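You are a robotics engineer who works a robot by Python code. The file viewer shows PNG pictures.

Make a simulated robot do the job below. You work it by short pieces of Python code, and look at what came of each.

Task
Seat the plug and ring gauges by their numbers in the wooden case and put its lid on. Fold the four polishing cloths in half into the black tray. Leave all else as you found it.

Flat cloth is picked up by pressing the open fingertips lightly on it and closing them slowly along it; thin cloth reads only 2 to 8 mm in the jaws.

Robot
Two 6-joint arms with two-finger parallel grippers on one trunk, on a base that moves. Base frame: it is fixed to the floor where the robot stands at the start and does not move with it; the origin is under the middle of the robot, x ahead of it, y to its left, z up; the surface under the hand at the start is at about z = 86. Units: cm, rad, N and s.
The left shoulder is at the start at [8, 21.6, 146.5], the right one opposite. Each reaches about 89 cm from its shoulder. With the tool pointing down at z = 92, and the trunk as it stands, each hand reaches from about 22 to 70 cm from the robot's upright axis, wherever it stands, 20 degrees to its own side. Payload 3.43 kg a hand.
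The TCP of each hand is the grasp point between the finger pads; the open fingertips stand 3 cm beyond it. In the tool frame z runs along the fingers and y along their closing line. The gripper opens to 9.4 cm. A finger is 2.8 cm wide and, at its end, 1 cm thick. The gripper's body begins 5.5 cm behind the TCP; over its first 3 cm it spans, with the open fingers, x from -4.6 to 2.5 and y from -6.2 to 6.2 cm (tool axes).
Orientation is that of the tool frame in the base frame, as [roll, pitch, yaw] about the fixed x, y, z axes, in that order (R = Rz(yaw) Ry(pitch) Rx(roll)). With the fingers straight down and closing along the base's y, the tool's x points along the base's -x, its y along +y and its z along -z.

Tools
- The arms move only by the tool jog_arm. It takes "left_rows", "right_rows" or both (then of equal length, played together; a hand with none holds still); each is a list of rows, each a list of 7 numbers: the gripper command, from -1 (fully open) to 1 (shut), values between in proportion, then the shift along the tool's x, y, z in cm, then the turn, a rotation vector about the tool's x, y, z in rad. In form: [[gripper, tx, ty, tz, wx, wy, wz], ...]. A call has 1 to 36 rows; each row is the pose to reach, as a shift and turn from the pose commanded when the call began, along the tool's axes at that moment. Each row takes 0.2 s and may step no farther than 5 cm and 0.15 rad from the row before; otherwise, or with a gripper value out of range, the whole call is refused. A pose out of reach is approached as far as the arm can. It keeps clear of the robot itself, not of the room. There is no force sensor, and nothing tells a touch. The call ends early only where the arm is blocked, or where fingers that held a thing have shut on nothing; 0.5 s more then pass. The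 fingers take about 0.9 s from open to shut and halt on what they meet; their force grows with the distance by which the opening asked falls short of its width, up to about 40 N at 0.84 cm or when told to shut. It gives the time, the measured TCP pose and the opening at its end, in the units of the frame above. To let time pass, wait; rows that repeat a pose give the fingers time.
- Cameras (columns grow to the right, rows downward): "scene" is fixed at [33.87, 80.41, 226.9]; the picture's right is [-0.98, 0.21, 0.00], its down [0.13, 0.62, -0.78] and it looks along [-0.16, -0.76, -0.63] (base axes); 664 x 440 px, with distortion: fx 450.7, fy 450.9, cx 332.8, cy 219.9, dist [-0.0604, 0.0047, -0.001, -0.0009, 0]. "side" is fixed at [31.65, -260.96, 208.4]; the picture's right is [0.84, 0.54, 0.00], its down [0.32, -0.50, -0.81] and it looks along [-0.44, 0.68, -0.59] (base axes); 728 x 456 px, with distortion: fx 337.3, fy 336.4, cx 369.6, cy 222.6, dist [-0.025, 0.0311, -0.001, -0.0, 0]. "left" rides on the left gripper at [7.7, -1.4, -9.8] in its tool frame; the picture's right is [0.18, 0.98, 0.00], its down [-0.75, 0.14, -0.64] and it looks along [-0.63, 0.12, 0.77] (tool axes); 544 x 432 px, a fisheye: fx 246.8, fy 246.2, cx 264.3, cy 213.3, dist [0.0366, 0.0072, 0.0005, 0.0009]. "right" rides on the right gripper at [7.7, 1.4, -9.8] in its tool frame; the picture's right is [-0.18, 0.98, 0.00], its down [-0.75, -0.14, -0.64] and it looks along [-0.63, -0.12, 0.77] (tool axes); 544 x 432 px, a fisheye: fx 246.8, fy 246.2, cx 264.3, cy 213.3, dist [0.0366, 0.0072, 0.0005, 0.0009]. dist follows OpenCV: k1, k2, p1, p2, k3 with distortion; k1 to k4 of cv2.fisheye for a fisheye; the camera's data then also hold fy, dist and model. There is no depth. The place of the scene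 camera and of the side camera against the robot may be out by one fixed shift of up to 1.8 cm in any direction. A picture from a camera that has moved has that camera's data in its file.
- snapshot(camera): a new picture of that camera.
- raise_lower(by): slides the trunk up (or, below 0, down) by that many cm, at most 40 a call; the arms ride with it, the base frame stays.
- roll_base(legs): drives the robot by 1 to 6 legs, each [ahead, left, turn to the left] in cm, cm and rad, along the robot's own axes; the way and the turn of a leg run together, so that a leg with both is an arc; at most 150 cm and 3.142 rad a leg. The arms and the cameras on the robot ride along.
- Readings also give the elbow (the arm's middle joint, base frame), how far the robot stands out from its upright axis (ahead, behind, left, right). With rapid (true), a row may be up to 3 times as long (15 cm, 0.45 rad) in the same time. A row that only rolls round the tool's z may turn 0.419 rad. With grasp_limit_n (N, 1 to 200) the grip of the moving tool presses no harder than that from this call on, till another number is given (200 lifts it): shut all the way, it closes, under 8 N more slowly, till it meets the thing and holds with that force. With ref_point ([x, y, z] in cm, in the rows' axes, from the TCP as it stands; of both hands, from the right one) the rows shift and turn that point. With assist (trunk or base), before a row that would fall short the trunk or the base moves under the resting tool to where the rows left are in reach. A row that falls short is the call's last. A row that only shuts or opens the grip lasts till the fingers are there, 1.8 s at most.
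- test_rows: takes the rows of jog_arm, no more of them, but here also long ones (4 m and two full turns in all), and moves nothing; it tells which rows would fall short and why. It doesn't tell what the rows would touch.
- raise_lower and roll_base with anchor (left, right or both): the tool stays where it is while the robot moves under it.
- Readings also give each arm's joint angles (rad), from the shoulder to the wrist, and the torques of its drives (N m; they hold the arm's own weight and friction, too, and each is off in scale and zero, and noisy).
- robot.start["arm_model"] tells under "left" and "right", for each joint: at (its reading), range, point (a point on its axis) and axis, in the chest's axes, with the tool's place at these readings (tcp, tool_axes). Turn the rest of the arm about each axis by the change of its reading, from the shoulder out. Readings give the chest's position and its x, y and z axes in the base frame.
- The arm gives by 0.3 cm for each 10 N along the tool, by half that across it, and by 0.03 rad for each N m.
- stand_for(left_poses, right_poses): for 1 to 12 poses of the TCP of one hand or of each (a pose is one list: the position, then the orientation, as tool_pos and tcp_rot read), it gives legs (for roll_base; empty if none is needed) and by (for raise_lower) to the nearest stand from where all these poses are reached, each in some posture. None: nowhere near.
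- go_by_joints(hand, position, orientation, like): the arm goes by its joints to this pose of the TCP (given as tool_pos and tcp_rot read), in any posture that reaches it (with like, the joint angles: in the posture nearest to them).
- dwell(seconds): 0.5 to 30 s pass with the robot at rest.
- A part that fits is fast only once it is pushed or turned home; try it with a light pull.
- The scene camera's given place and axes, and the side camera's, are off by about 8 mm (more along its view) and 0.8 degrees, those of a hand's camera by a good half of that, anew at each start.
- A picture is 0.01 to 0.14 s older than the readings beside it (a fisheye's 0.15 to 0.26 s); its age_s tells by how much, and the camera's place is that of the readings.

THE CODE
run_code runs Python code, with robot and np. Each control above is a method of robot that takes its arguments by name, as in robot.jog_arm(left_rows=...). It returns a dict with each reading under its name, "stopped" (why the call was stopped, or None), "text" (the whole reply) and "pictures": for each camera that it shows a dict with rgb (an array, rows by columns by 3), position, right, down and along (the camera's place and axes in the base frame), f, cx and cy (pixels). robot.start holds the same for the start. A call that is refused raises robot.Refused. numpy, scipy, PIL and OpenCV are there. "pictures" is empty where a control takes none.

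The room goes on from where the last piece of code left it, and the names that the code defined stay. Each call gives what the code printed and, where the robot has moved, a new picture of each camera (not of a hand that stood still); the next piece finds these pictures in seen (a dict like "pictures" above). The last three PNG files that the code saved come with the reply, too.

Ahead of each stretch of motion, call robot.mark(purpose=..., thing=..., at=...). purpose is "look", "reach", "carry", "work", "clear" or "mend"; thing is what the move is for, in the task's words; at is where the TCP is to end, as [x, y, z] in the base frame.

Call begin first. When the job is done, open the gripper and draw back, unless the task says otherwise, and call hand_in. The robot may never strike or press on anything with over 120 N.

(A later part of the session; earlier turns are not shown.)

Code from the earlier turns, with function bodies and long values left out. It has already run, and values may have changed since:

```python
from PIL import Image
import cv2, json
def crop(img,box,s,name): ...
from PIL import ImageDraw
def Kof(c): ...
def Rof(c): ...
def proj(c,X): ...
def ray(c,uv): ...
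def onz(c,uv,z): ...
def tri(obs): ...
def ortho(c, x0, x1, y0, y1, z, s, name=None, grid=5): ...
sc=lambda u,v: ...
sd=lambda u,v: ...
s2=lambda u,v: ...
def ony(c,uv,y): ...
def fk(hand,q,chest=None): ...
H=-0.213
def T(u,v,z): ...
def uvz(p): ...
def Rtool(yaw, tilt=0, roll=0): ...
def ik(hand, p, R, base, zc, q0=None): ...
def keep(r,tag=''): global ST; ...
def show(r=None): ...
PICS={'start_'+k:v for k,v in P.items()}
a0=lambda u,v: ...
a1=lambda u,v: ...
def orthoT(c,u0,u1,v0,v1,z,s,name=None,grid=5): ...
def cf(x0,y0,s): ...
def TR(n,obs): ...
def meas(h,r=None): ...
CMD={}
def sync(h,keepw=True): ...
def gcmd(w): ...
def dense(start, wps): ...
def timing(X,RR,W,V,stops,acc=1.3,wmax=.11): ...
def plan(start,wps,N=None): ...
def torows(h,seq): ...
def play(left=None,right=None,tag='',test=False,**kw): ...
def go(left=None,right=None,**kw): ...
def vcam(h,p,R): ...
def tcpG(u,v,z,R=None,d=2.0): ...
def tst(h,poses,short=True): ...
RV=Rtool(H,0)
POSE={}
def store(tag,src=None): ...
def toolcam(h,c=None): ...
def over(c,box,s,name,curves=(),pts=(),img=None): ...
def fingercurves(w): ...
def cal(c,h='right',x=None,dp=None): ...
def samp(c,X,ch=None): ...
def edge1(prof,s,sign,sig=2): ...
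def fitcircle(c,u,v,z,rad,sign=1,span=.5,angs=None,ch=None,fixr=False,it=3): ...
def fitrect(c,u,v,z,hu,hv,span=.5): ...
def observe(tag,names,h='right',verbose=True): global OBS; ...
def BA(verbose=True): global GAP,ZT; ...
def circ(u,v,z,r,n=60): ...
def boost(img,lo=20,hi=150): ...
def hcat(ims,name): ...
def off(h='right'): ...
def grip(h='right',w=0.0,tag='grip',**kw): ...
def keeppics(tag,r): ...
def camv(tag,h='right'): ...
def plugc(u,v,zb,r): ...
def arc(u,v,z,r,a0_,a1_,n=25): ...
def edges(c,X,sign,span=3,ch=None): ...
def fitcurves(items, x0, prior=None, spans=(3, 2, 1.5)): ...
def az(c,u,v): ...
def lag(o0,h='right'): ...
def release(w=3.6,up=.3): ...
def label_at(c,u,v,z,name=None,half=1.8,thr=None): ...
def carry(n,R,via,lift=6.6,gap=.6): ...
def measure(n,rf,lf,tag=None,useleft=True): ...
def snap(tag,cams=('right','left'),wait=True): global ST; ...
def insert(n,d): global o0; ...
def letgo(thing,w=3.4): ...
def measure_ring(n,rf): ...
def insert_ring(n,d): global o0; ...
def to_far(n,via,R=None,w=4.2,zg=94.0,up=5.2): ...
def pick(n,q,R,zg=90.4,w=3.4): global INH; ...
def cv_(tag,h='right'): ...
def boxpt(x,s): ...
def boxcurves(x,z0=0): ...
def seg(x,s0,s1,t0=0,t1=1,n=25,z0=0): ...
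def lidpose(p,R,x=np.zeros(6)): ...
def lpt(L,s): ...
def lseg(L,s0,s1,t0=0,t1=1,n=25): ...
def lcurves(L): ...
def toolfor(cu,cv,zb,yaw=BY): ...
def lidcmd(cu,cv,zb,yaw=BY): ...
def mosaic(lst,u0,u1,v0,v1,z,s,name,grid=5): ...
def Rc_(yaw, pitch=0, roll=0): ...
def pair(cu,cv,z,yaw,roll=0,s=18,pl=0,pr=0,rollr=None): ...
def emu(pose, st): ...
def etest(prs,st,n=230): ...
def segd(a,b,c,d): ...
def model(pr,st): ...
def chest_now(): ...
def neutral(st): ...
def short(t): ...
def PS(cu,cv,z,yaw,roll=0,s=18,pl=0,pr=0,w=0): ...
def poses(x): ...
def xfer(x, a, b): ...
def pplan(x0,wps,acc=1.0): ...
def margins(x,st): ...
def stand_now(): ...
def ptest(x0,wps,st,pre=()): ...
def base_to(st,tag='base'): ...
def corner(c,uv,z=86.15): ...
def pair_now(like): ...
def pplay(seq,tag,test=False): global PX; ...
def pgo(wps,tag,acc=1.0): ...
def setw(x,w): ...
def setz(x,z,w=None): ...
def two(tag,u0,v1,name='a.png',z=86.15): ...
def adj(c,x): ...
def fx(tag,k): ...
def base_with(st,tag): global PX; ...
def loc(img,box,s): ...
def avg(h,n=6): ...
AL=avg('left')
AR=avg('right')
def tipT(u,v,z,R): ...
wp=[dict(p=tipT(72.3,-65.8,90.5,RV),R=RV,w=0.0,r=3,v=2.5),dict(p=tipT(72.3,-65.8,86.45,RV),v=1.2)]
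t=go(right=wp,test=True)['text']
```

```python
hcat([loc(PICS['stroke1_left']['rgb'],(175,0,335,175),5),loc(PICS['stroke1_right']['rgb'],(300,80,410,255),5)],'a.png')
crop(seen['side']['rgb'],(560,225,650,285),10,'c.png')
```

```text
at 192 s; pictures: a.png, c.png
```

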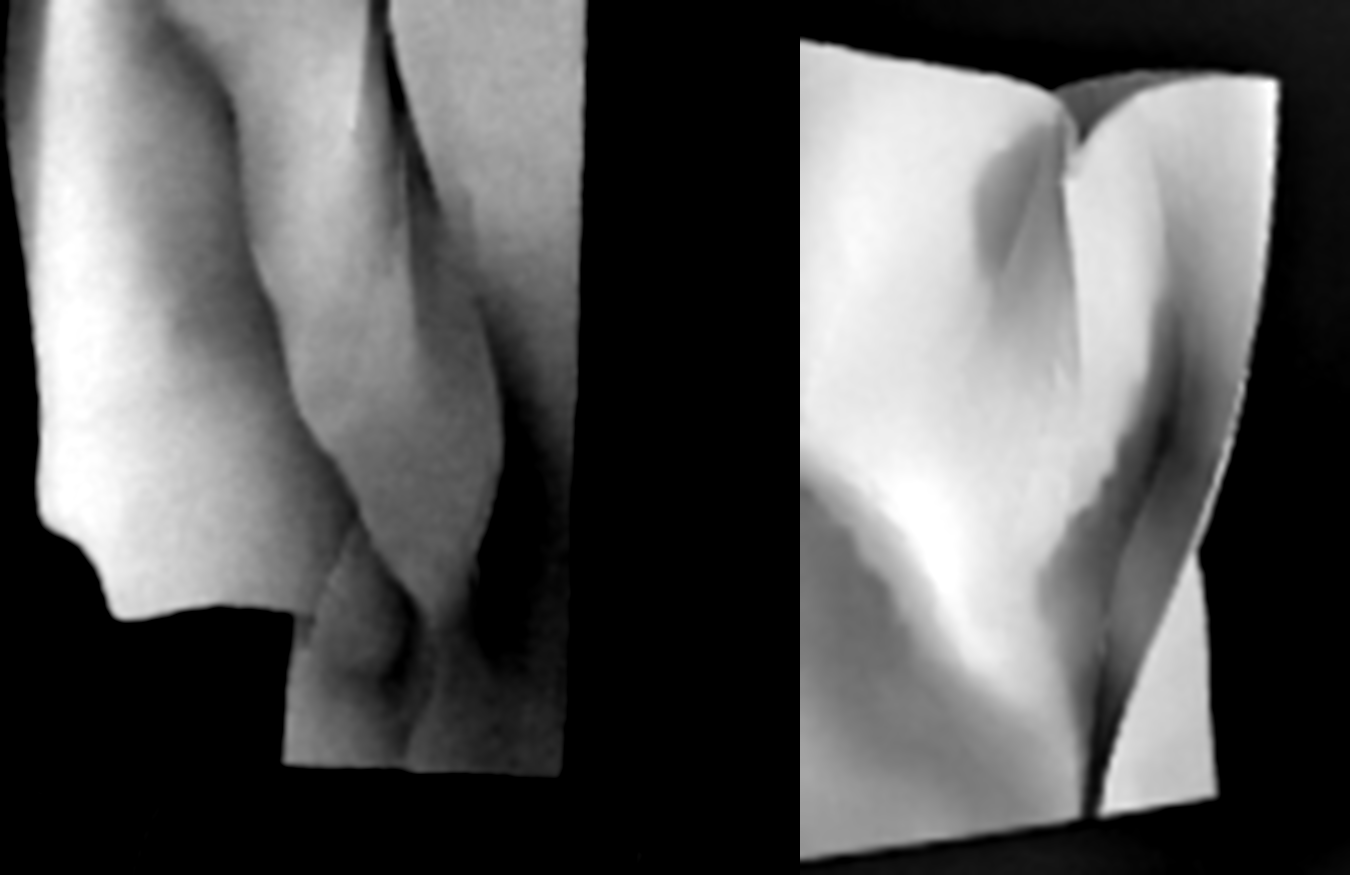

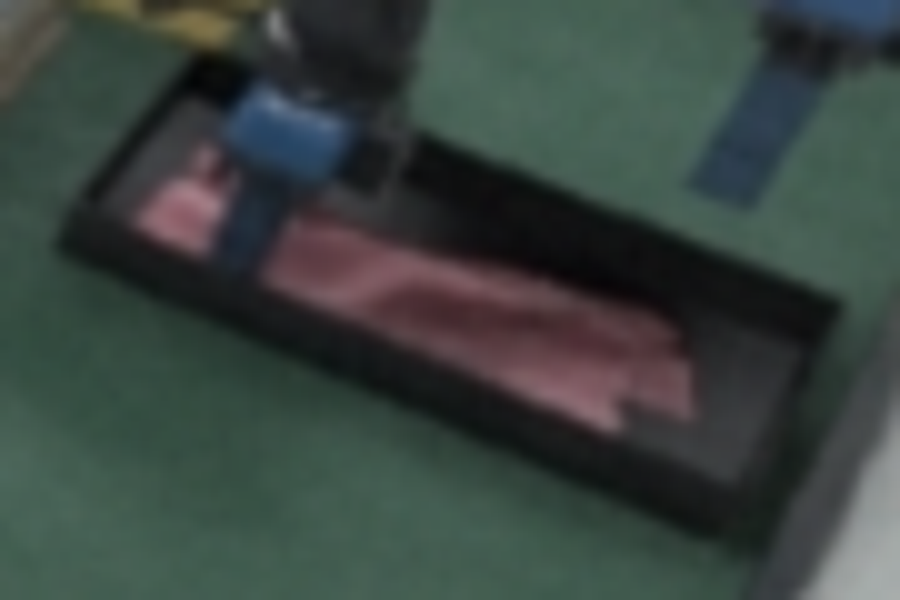

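```python
def relpose(f,l,z,yaw,tilt,st=None,roll=0):
    st=st or stand_now(); a=st[2]
    R=Rtool(H+a+yaw,tilt,roll); return tipT(st[0]+f*np.cos(a)-l*np.sin(a),st[1]+f*np.sin(a)+l*np.cos(a),z,R),R
now=stand_now(); S2=(now[0],now[1]-8,now[2],now[3])
pw,Rw_=relpose(50,-20,101,0,.5)
RY=Rc_(np.pi/2)
Rwp=[dict(p=CMD['right'][0]+[0,0,9],r=4,v=3),dict(p=pw,R=Rw_,w=6.0)]
Lwp=[dict(p=tipT(85.3,-68.8+8,92.5,RY),R=RY,w=6.4,v=2.5)]
t=go(left=Lwp,right=Rwp,test=True)['text']; print(t)
print(short(etest([{'left':(tipT(85.3,-68.8,z,RY),RY),'right':relpose(50,-20,101,0,.5,S2)} for z in (92.5,86.2)],S2)))
if 'every row' in t:
    robot.mark(purpose='mend',thing='pink polishing cloth',at=list(tipT(85.3,-68.8,86.4,RY)))
    go(left=Lwp,right=Rwp,tag='away'); base_to(S2); snap('preC1'); show()
    two('preC1',61,-45,'a.png',z=86.5)
```

```text
every row is in reach
ok
away left at [ 85.28 -60.87  95.47] meas-cmd [-0.02 -0.07 -0.03] rot [-0.    -0.002  0.004] w 6.23 rows 25 t 197.7 zc 136.98
away right at [ 46.65 -79.31 103.63] meas-cmd [ 0.01 -0.02 -0.  ] rot [-0.002 -0.002  0.   ] w 6.1 rows 25 t 197.7 zc 136.98
stand [ 20.106 -42.06   -0.648 136.98 ] t 199.4 [77.0, 40.0, 34.0, 35.0]
t 200.0 base uv [ 20.3  -41.87] h -0.86 zc 136.98
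  left [ 85.37 -68.8   95.48] [-3.138  0.002 -1.78 ] w 6.23
  right [ 46.75 -87.28 103.56] [3.14  0.503 2.281] w 6.1
at 200 s; pictures: scene, right, left, side, a.png
```

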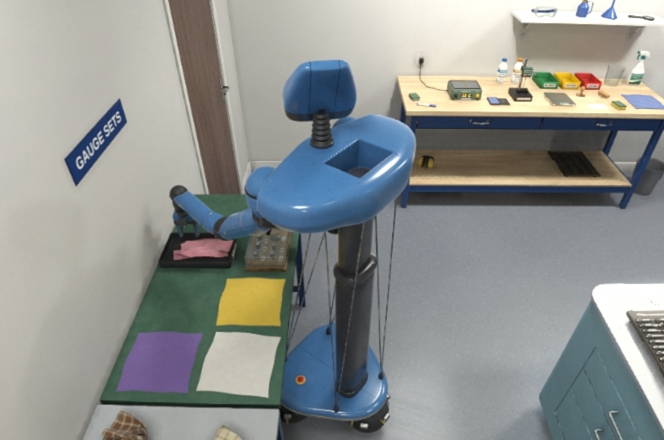

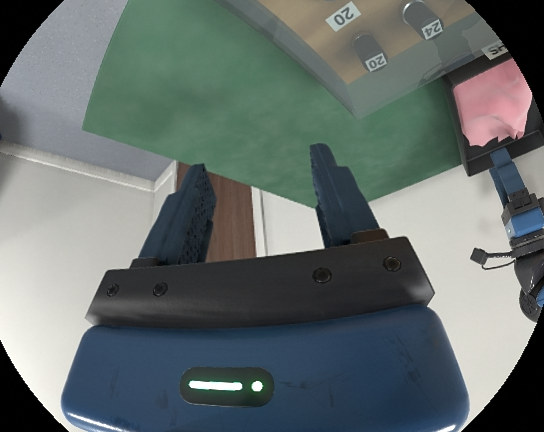

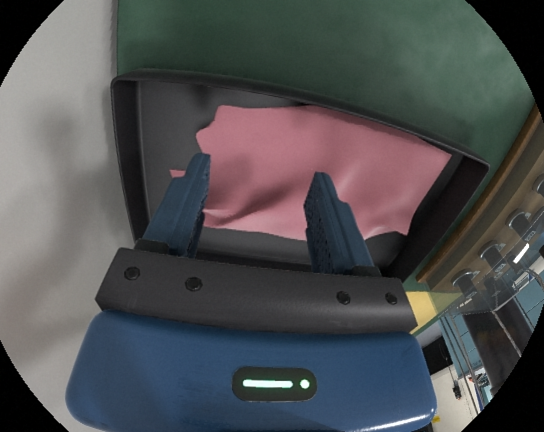

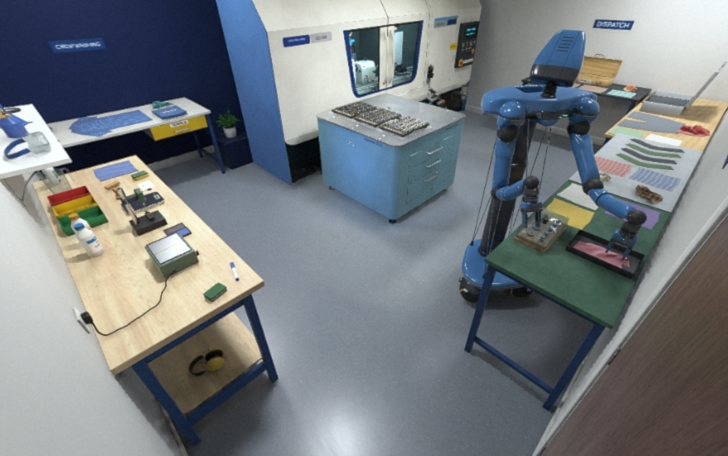

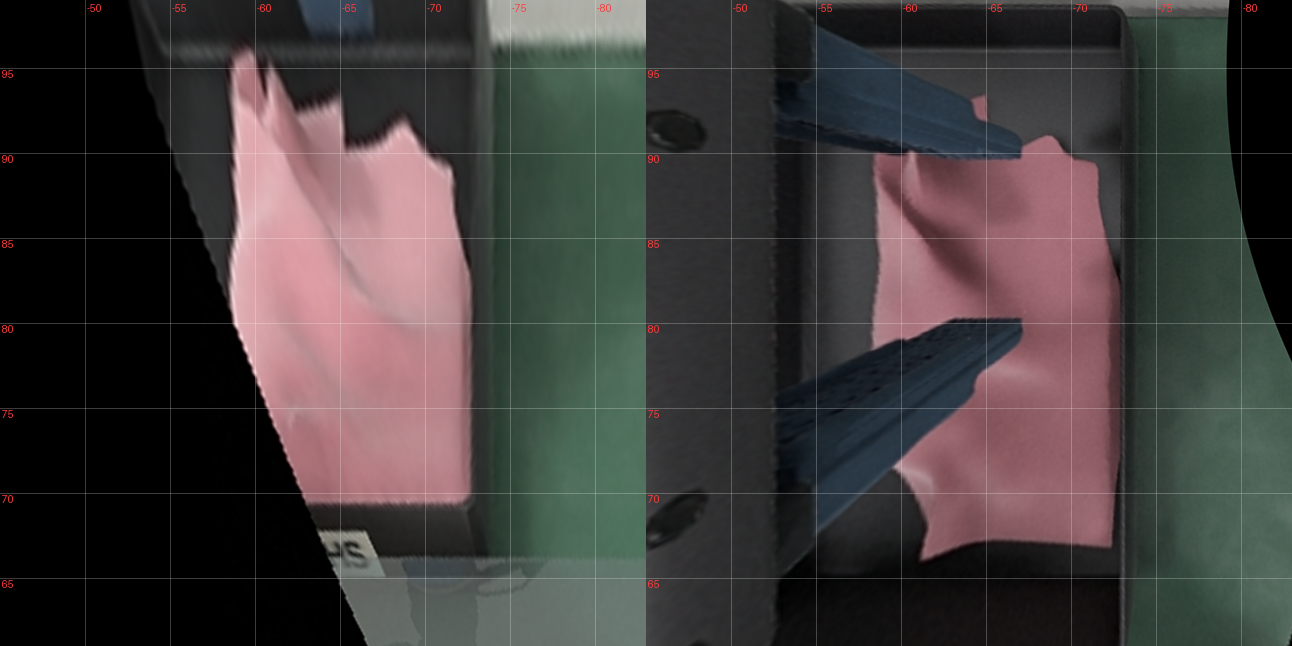

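```python
import inspect
show()
print([k for k in PICS.keys()][-20:])
```

```text
t 200.0 base uv [ 20.3  -41.87] h -0.86 zc 136.98
  left [ 85.37 -68.8   95.48] [-3.138  0.002 -1.78 ] w 6.23
  right [ 46.75 -87.28 103.56] [3.14  0.503 2.281] w 6.1
['pinchpink_right', 'pinchpink_left', 'halfpink_right', 'halfpink_left', 'liftpink_right', 'liftpink_left', 'liftpink2_scene', 'liftpink2_right', 'liftpink2_left', 'liftpink2_side', 'laypink_right', 'laypink_left', 'outpink_right', 'outpink_left', 'touch1_right', 'touch1_left', 'stroke1_right', 'stroke1_left', 'preC1_right', 'preC1_left']
at 200 s; pictures: none, as the robot has not moved
```

```python
for k in ('scene','side','left','right'):
    PICS['now1_'+k]=robot.snapshot(camera=k)['pictures'][k]
POSE['now1']={h:(*meas(h),ST[h+'_width']) for h in ('left','right')}
Image.fromarray(PICS['now1_left']['rgb']).resize((1088,864),Image.LANCZOS).save('a.png')
Image.fromarray(PICS['now1_scene']['rgb']).resize((1328,880),Image.LANCZOS).save('b.png')
orthoT(cv_('now1','left'),60,100,-80,-48,86.6,24,'c.png')
```

```text
at 200 s; pictures: a.png, b.png, c.png
```

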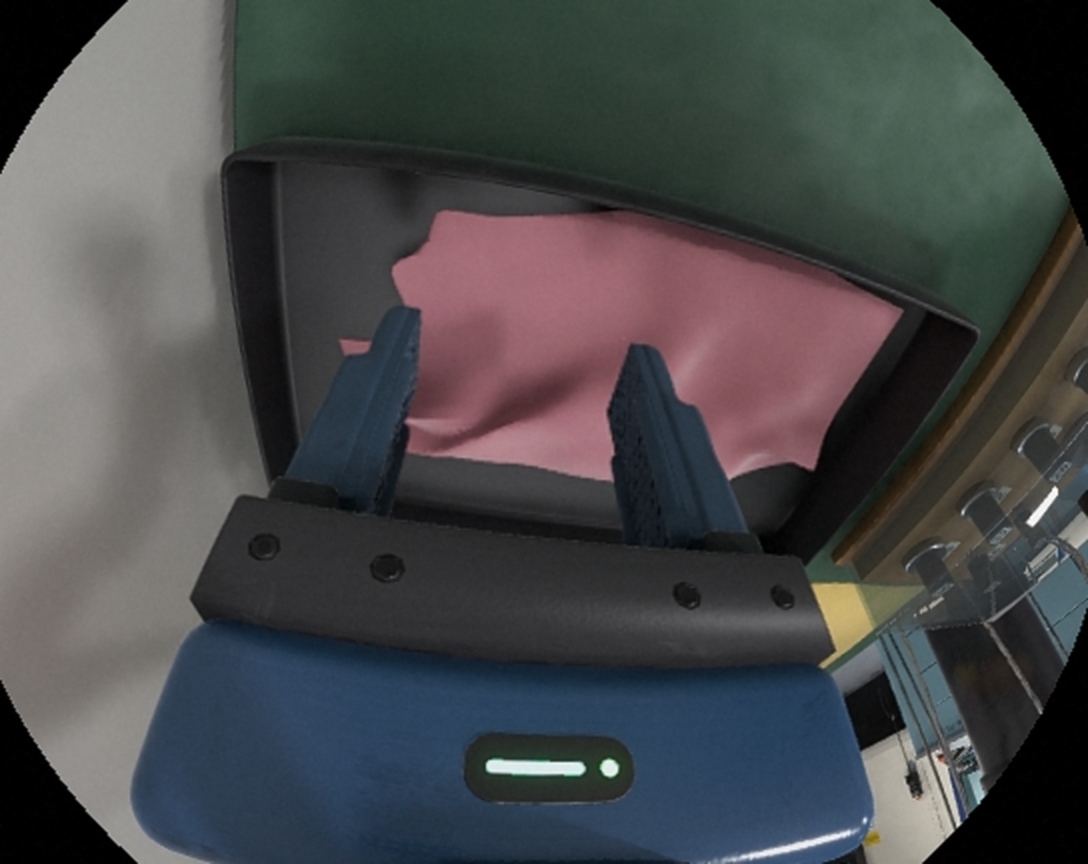

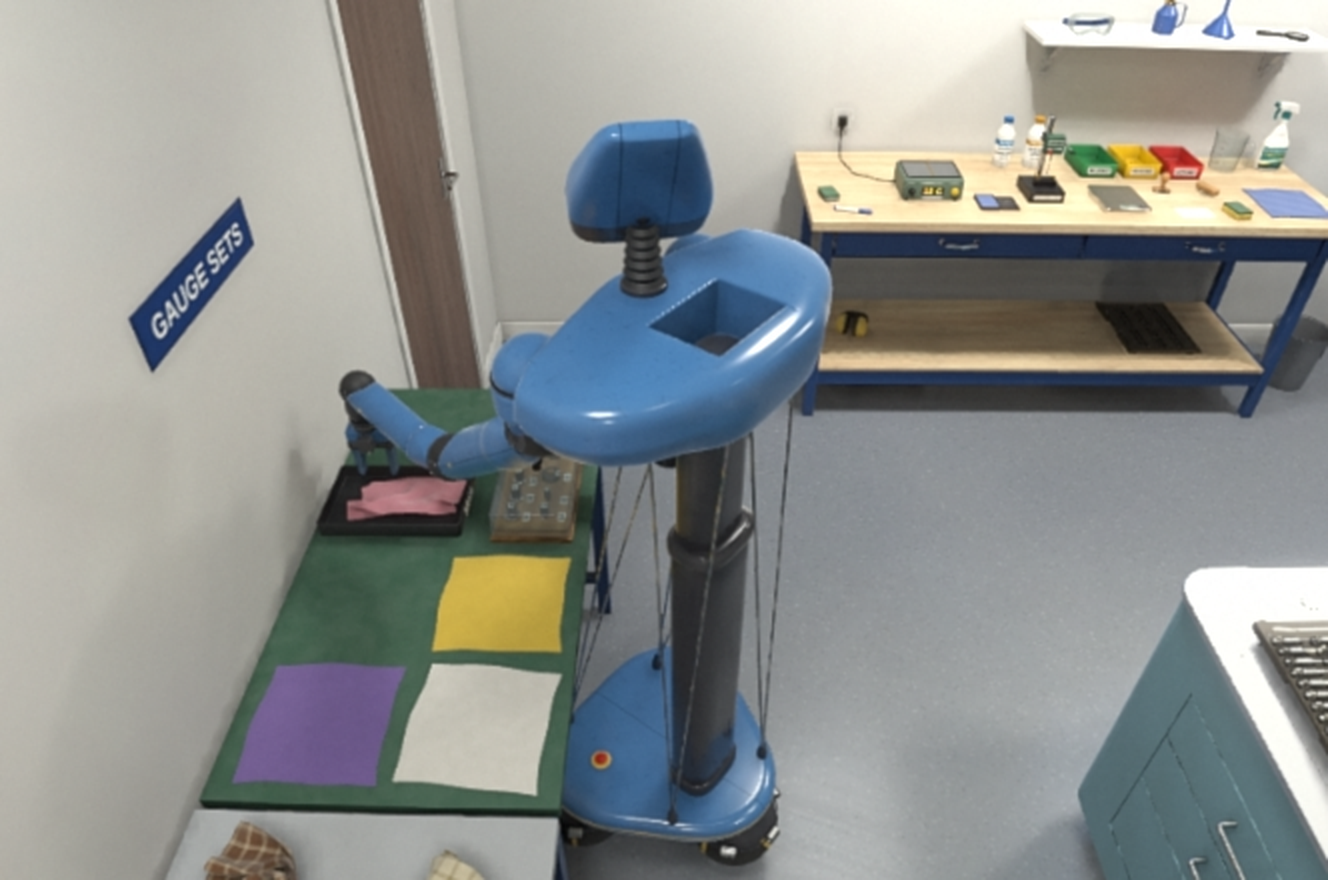

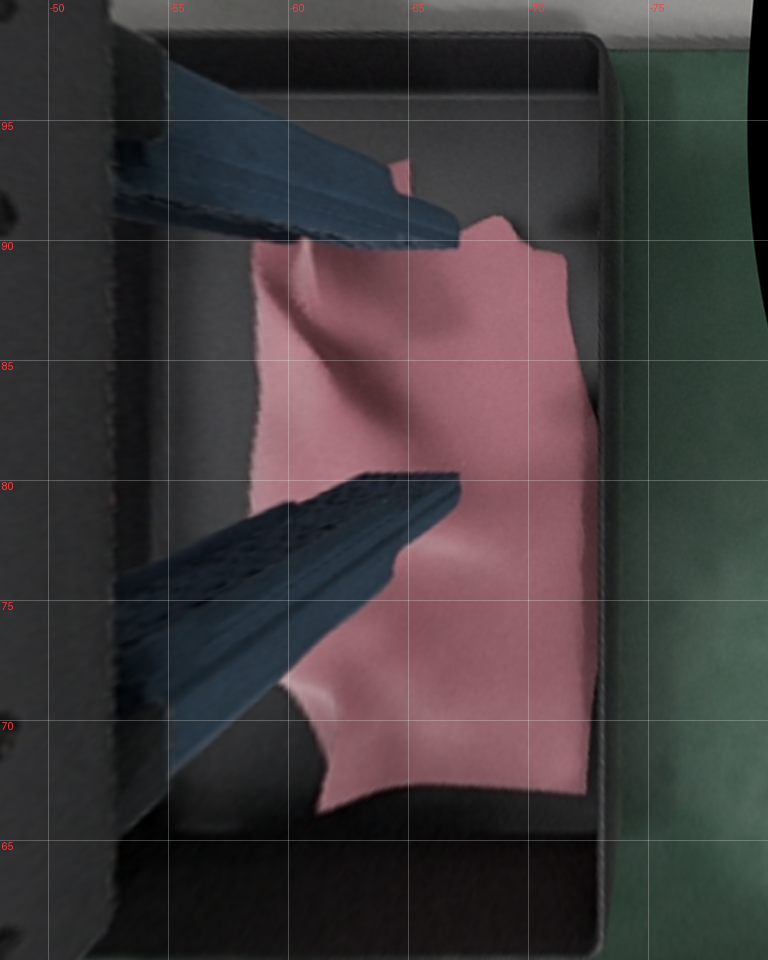

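```python
def up(tag,box,s): 
    im=Image.fromarray(PICS[tag]['rgb']).crop(box); return im.resize((im.width*s,im.height*s),Image.LANCZOS)
def grid_(ims,nc,name):
    w=max(i.width for i in ims); h=max(i.height for i in ims); nr=(len(ims)+nc-1)//nc
    I=Image.new('RGB',(w*nc,h*nr))
    for k,i in enumerate(ims): I.paste(i,((k%nc)*w,(k//nc)*h))
    I.save(name)
grid_([up(t+'_'+h,(60,0,480,300),2) for t in ('halfpink','liftpink') for h in ('right','left')],2,'a.png')
grid_([up(t+'_'+h,(60,0,480,300),2) for t in ('laypink','outpink') for h in ('right','left')],2,'b.png')
print(list(PICS.keys())[-40:])
```

```text
['hov14_right', 'hov14_left', 'seat14_right', 'seat14_left', 'prelid_right', 'prelid_left', 'glid_right', 'uplid_right', 'hovlid_right', 'hovlid_left', 'seatlid_right', 'seatlid_left', 'hipink_right', 'hipink_left', 'prepink_right', 'prepink_left', 'pinchpink_right', 'pinchpink_left', 'halfpink_right', 'halfpink_left', 'liftpink_right', 'liftpink_left', 'liftpink2_scene', 'liftpink2_right', 'liftpink2_left', 'liftpink2_side', 'laypink_right', 'laypink_left', 'outpink_right', 'outpink_left', 'touch1_right', 'touch1_left', 'stroke1_right', 'stroke1_left', 'preC1_right', 'preC1_left', 'now1_scene', 'now1_side', 'now1_left', 'now1_right']
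at 200 s; pictures: a.png, b.png
```

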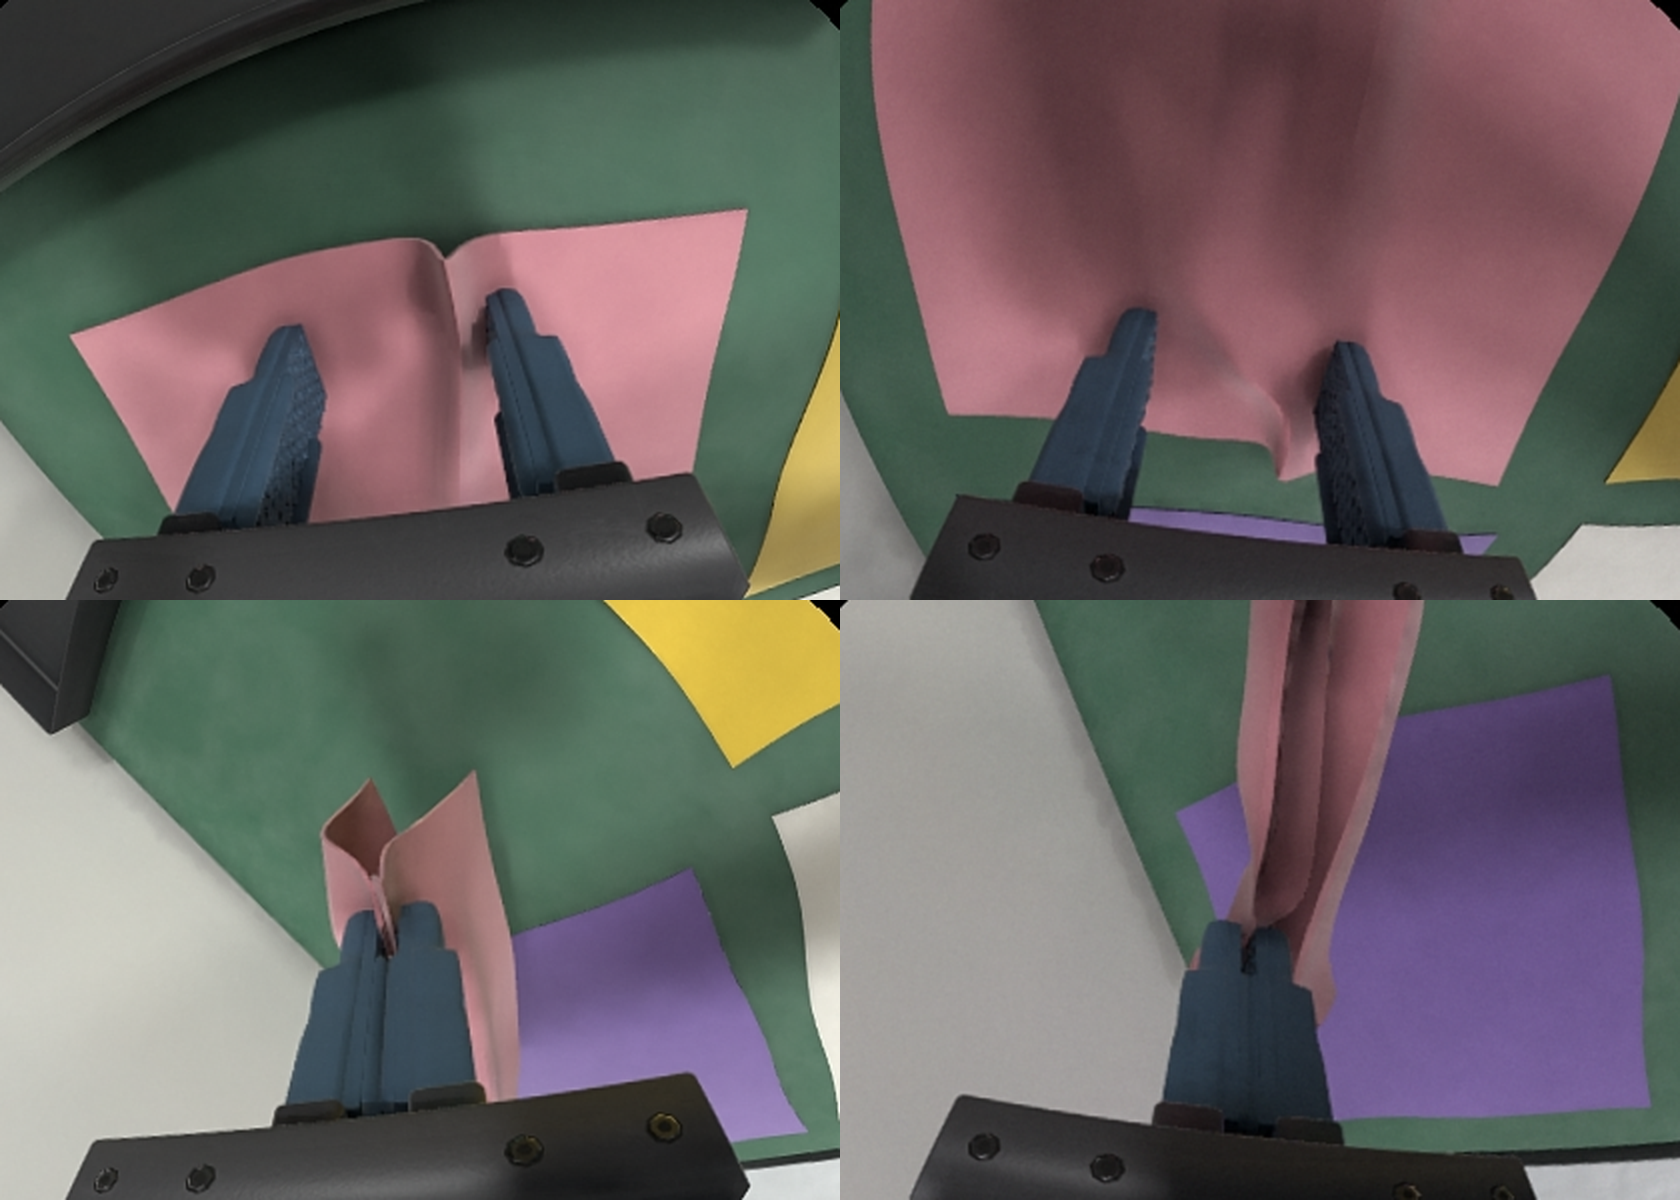

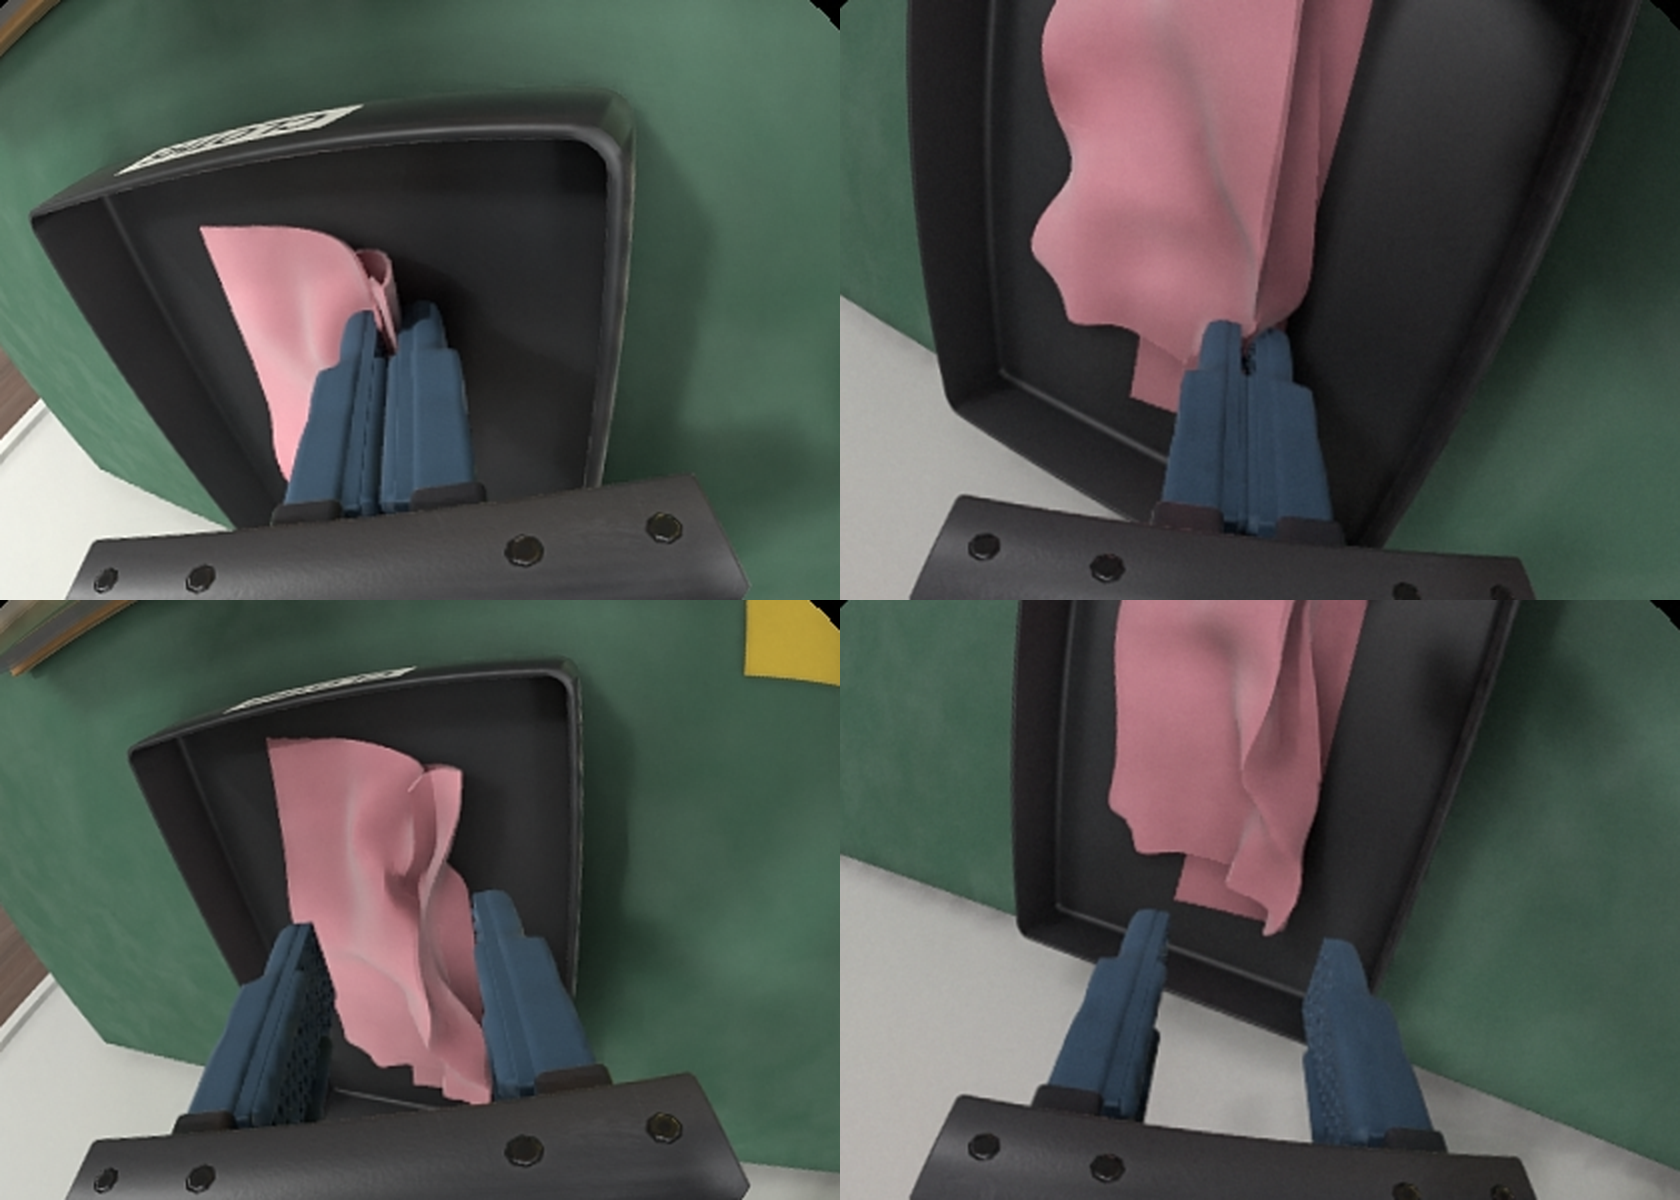

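```python
grid_([up('halfpink_right',(230,95,330,165),10),up('halfpink_left',(235,175,335,245),10)],2,'a.png')
grid_([up('liftpink_right',(200,70,330,200),7),up('laypink_right',(180,90,310,220),7)],2,'b.png')
for t in ('pinchpink','halfpink','liftpink'):
    print(t,[(h,uvz(POSE[t][h][0]).round(2),POSE[t][h][2]) for h in ('left','right')])
```

```text
pinchpink [('left', array([ 81.97, -26.87,  89.16]), 0.49), ('right', array([ 80.6 , -44.59,  89.16]), 0.41)]
halfpink [('left', array([ 81.95, -26.8 ,  89.15]), 5.27), ('right', array([ 80.6 , -44.72,  89.15]), 5.22)]
liftpink [('left', array([ 83.06, -11.92, 103.15]), 0.25), ('right', array([ 72.66, -26.85, 103.11]), 0.41)]
at 200 s; pictures: a.png, b.png
```

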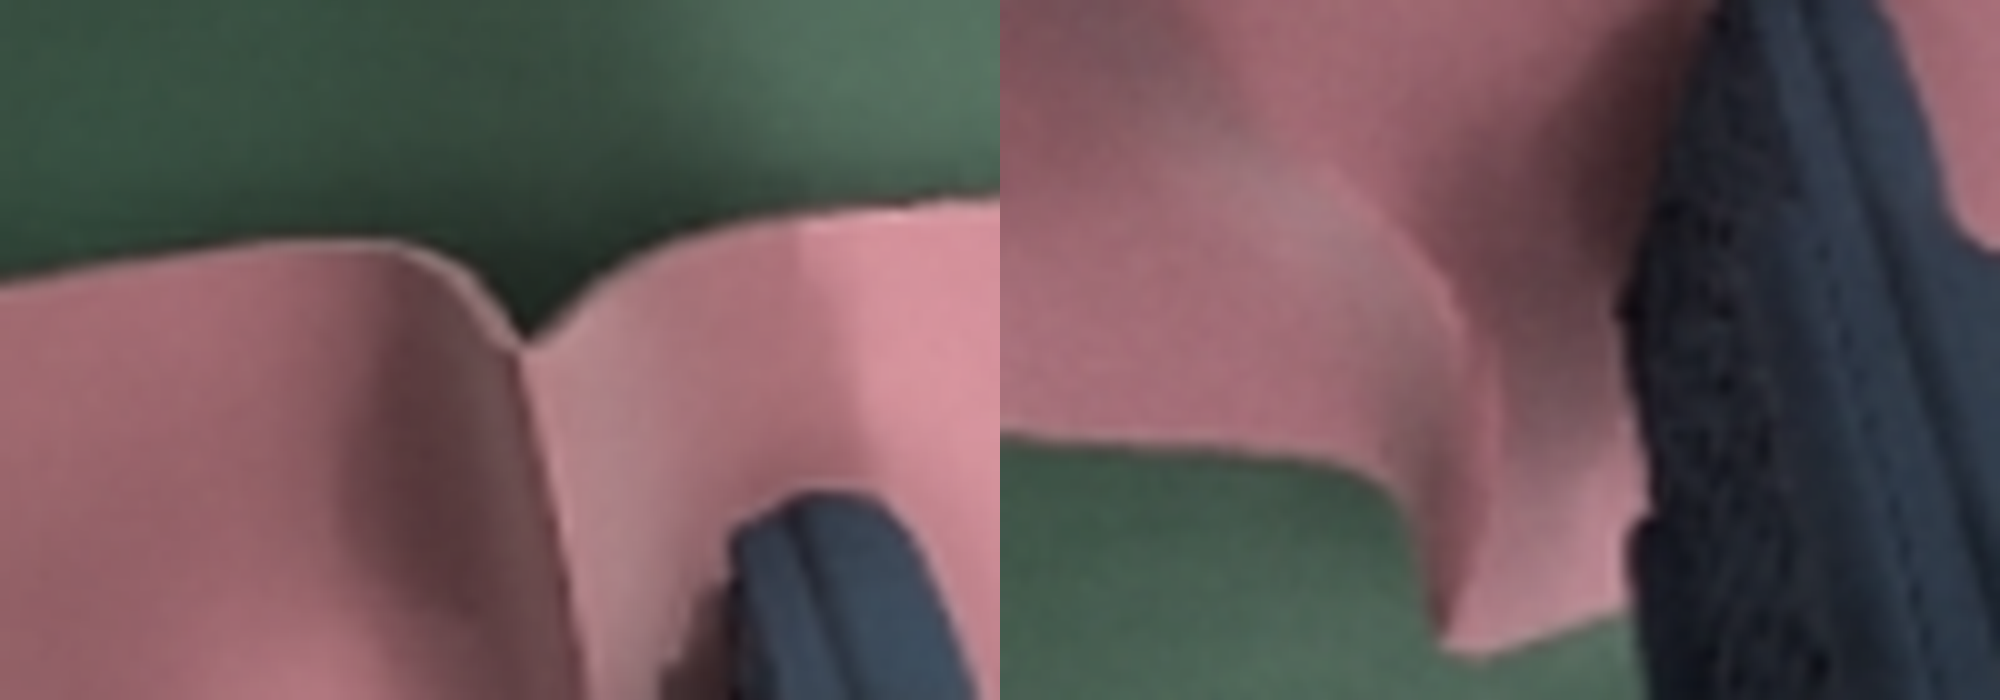

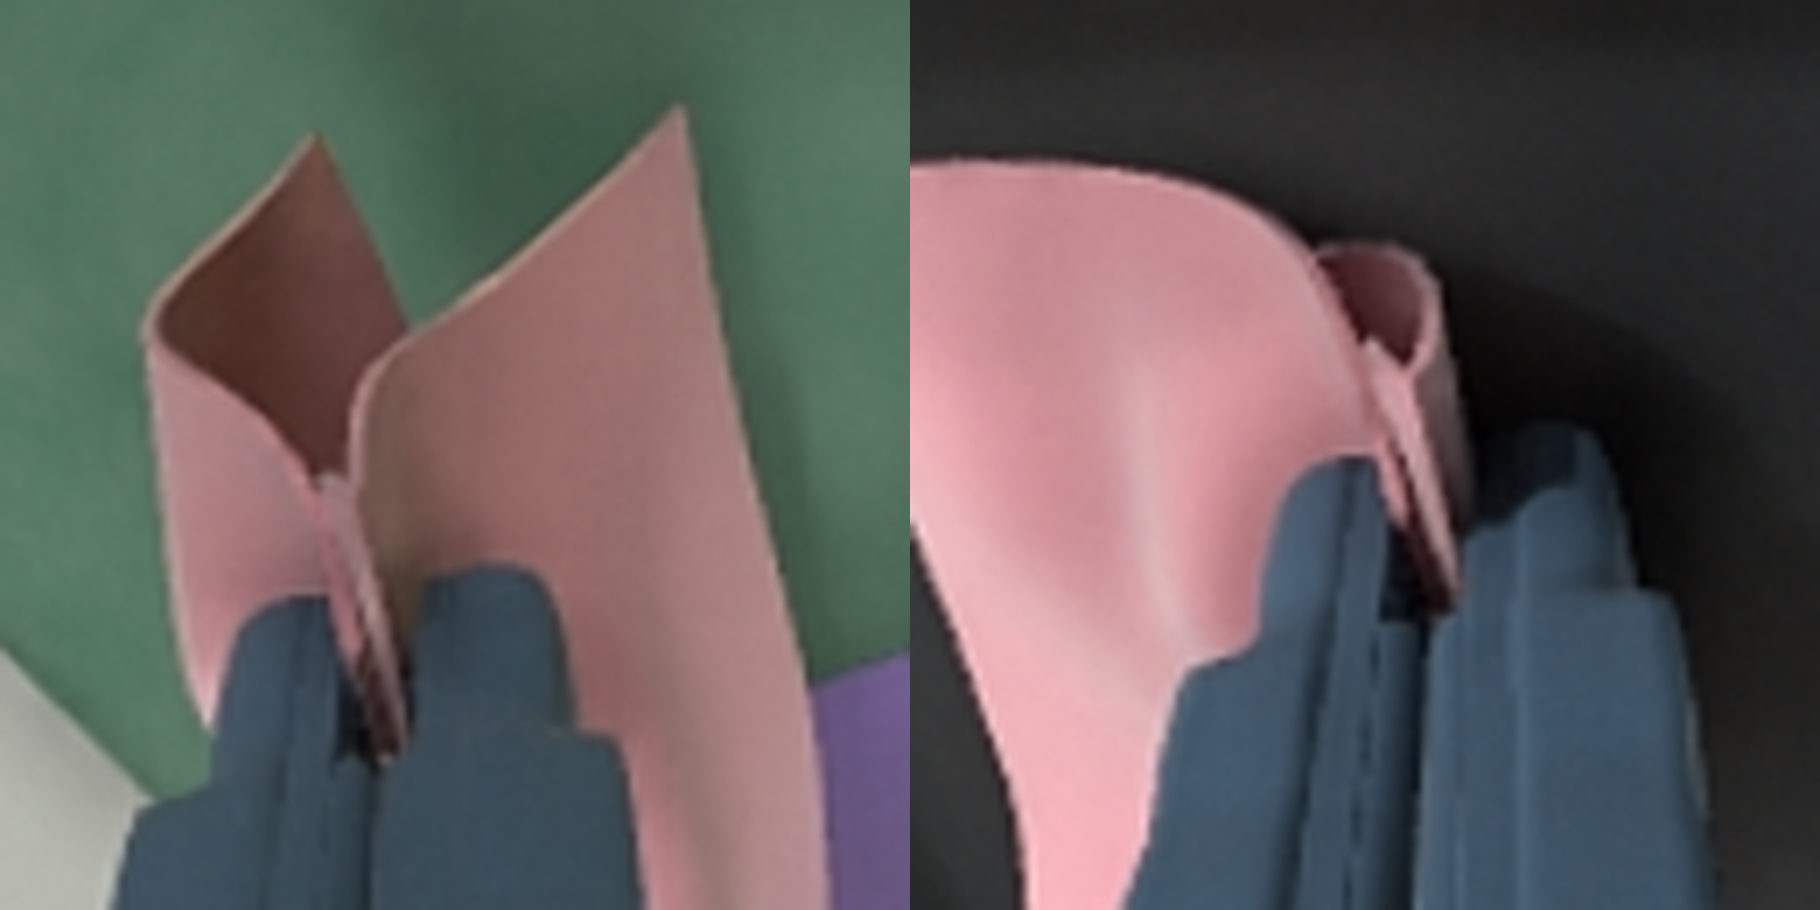

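```python
cR=cv_('halfpink','right'); cL=cv_('halfpink','left')
a=corner(cR,(60+70/2,335/2)); b=corner(cR,(60+747/2,209/2)); print('right edge corners',a,b,np.linalg.norm(a-b))
a2=corner(cL,(60+(948-840)/2,413/2)); b2=corner(cL,(60+(1498-840)/2,485/2)); print('left edge corners',a2,b2,np.linalg.norm(a2-b2))
def onplane(c,uv,p,q):
    P=T(*p,86); Q=T(*q,86); n=np.cross(Q-P,[0,0,1]); r=ray(c,uv); X=c['position']+r*((P-c['position'])@n)/(r@n)
    d=(Q-P)/np.linalg.norm(Q-P); return np.array([(X-P)@d,X[2]-86.15])
for px in [(0,290),(200,252),(300,240),(400,243),(450,265),(490,305),(528,350),(570,312),(620,272),(700,238),(800,222),(1000,203)]:
    print(px,onplane(cR,(230+px[0]/10-.5,95+px[1]/10-.5),a,b).round(2))
print()
for px in [(0,430),(200,448),(320,462),(380,485),(410,540),(440,650),(480,660),(620,610)]:
    print(px,onplane(cL,(235+px[0]/10-.5,175+px[1]/10-.5),a2,b2).round(2))
# the same edges before the pinch
for t in ('prepink','pinchpink'):
    two(t,62,-16,t+'.png')
two('halfpink',62,-16,'c.png')
```

```text
right edge corners [ 91.11341166 -48.58071775] [ 69.52665062 -47.21322492] 21.630032097847366
left edge corners [ 92.93146834 -23.64541833] [ 70.73158071 -22.17742113] 22.248371326844662
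(0, 290) [ 9.64 -1.13]
(200, 252) [10.85 -1.06]
(300, 240) [11.44 -0.92]
(400, 243) [12.01 -0.53]
(450, 265) [12.27 -0.  ]
(490, 305) [12.45  0.73]
(528, 350) [12.61  1.45]
(570, 312) [12.84  1.03]
(620, 272) [13.14  0.56]
(700, 238) [13.59  0.22]
(800, 222) [14.13  0.21]
(1000, 203) [15.17  0.34]

(0, 430) [ 9.31 -0.68]
(200, 448) [10.82 -0.78]
(320, 462) [11.73 -0.8 ]
(380, 485) [12.19 -0.63]
(410, 540) [12.4  -0.07]
(440, 650) [12.57  1.03]
(480, 660) [12.86  1.08]
(620, 610) [13.96  0.4 ]
at 200 s; pictures: prepink.png, pinchpink.png, c.png
```

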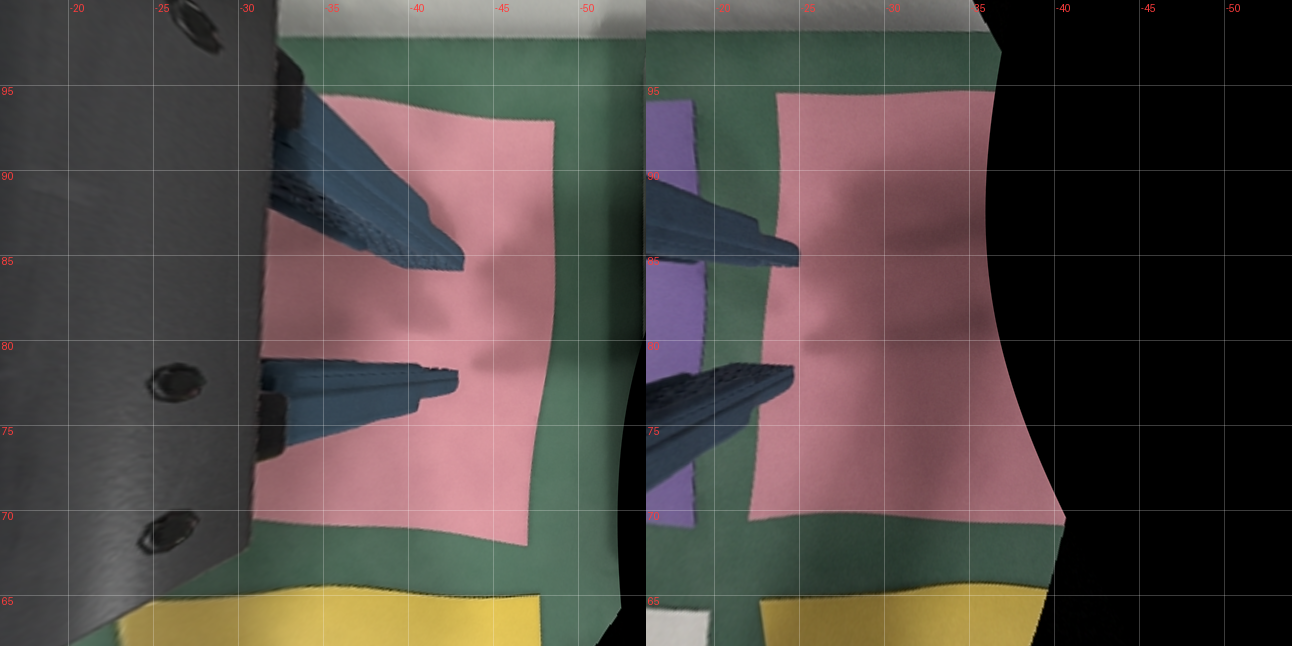

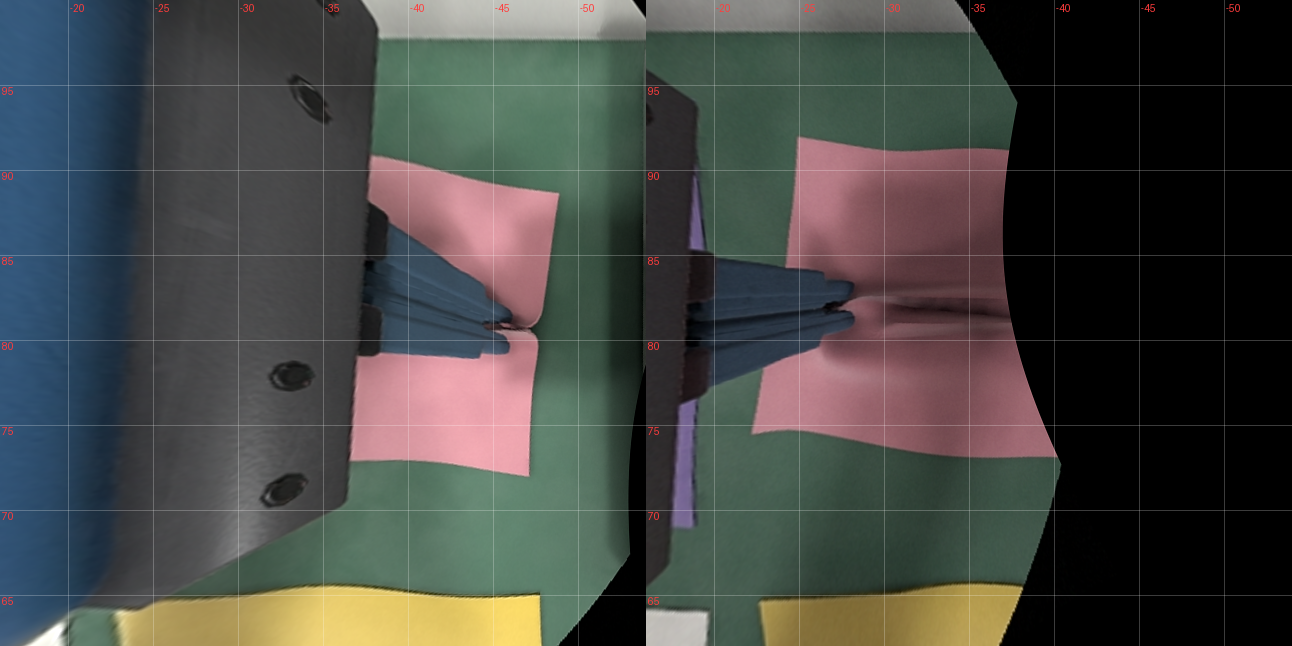

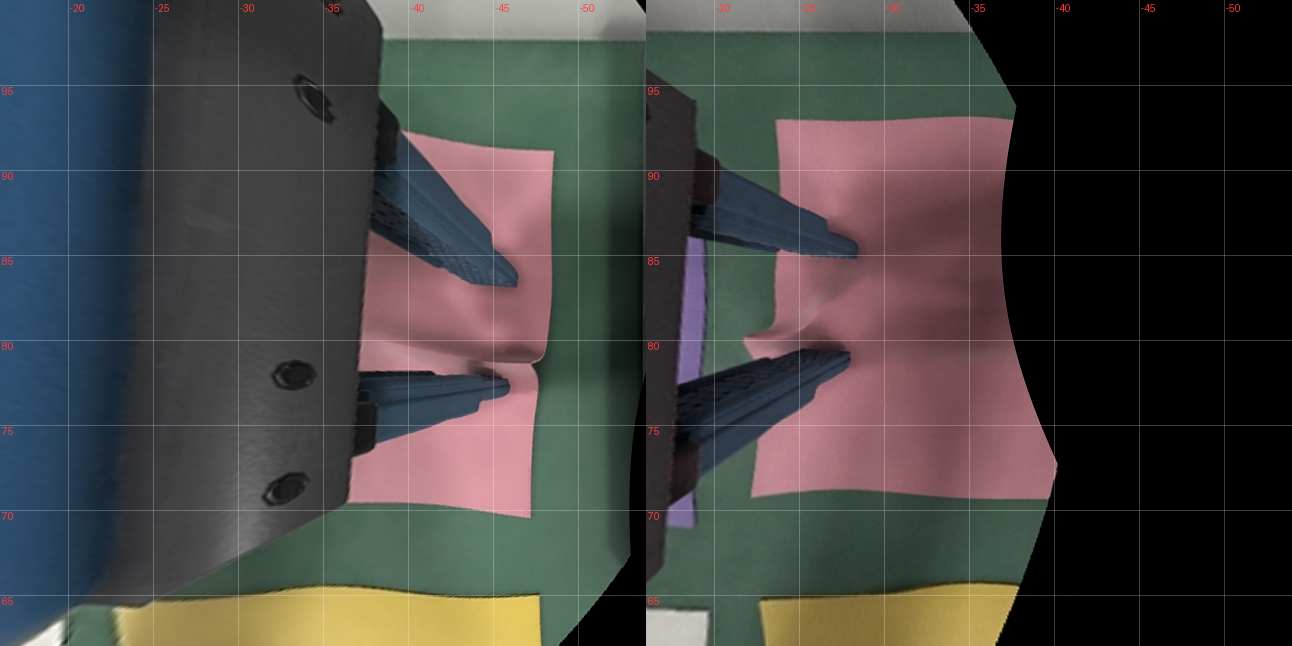

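```python
ims=[Image.fromarray(orthoT(c,62,98,-77,-52,86.6,20)) for c in (fx('now1','scene'),cv_('now1','left'),cv_('stroke1','left'),cv_('stroke1','right'))]
for I in ims:
    D=ImageDraw.Draw(I,'RGBA')
    for x in range(65,98,5): D.line([(0,(98-x)*20),(500,(98-x)*20)],fill=(255,255,255,60)); D.text((2,(98-x)*20),str(x),fill=(255,60,60,255))
    for y in range(-75,-52,5): D.line([((-52-y)*20,0),((-52-y)*20,720)],fill=(255,255,255,60)); D.text(((-52-y)*20+2,2),str(y),fill=(255,60,60,255))
grid_(ims,4,'a.png')
im=PICS['now1_left']['rgb'][90:260,150:470].astype(float)
g=im[...,0]; g=cv2.GaussianBlur(g,(0,0),1.0); g=np.clip((g-110)/(200-110),0,1)*255
Image.fromarray(g.astype(np.uint8)).resize((1600,850),Image.BICUBIC).save('b.png')
grid_([up(t+'_'+h,(60,0,480,300),2) for t in ('touch1','stroke1') for h in ('right','left')],2,'c.png')
print(uvz(cv_('now1','left')['position']),uvz(fx('now1','scene')['position']),uvz(fx('now1','side')['position']))
```

```text
[ 86.90130662 -77.08618119 105.56874272] [ 17.77454392  86.82784411 227.47798316] [  86.64210231 -248.82652618  209.49397138]
at 200 s; pictures: a.png, b.png, c.png
```

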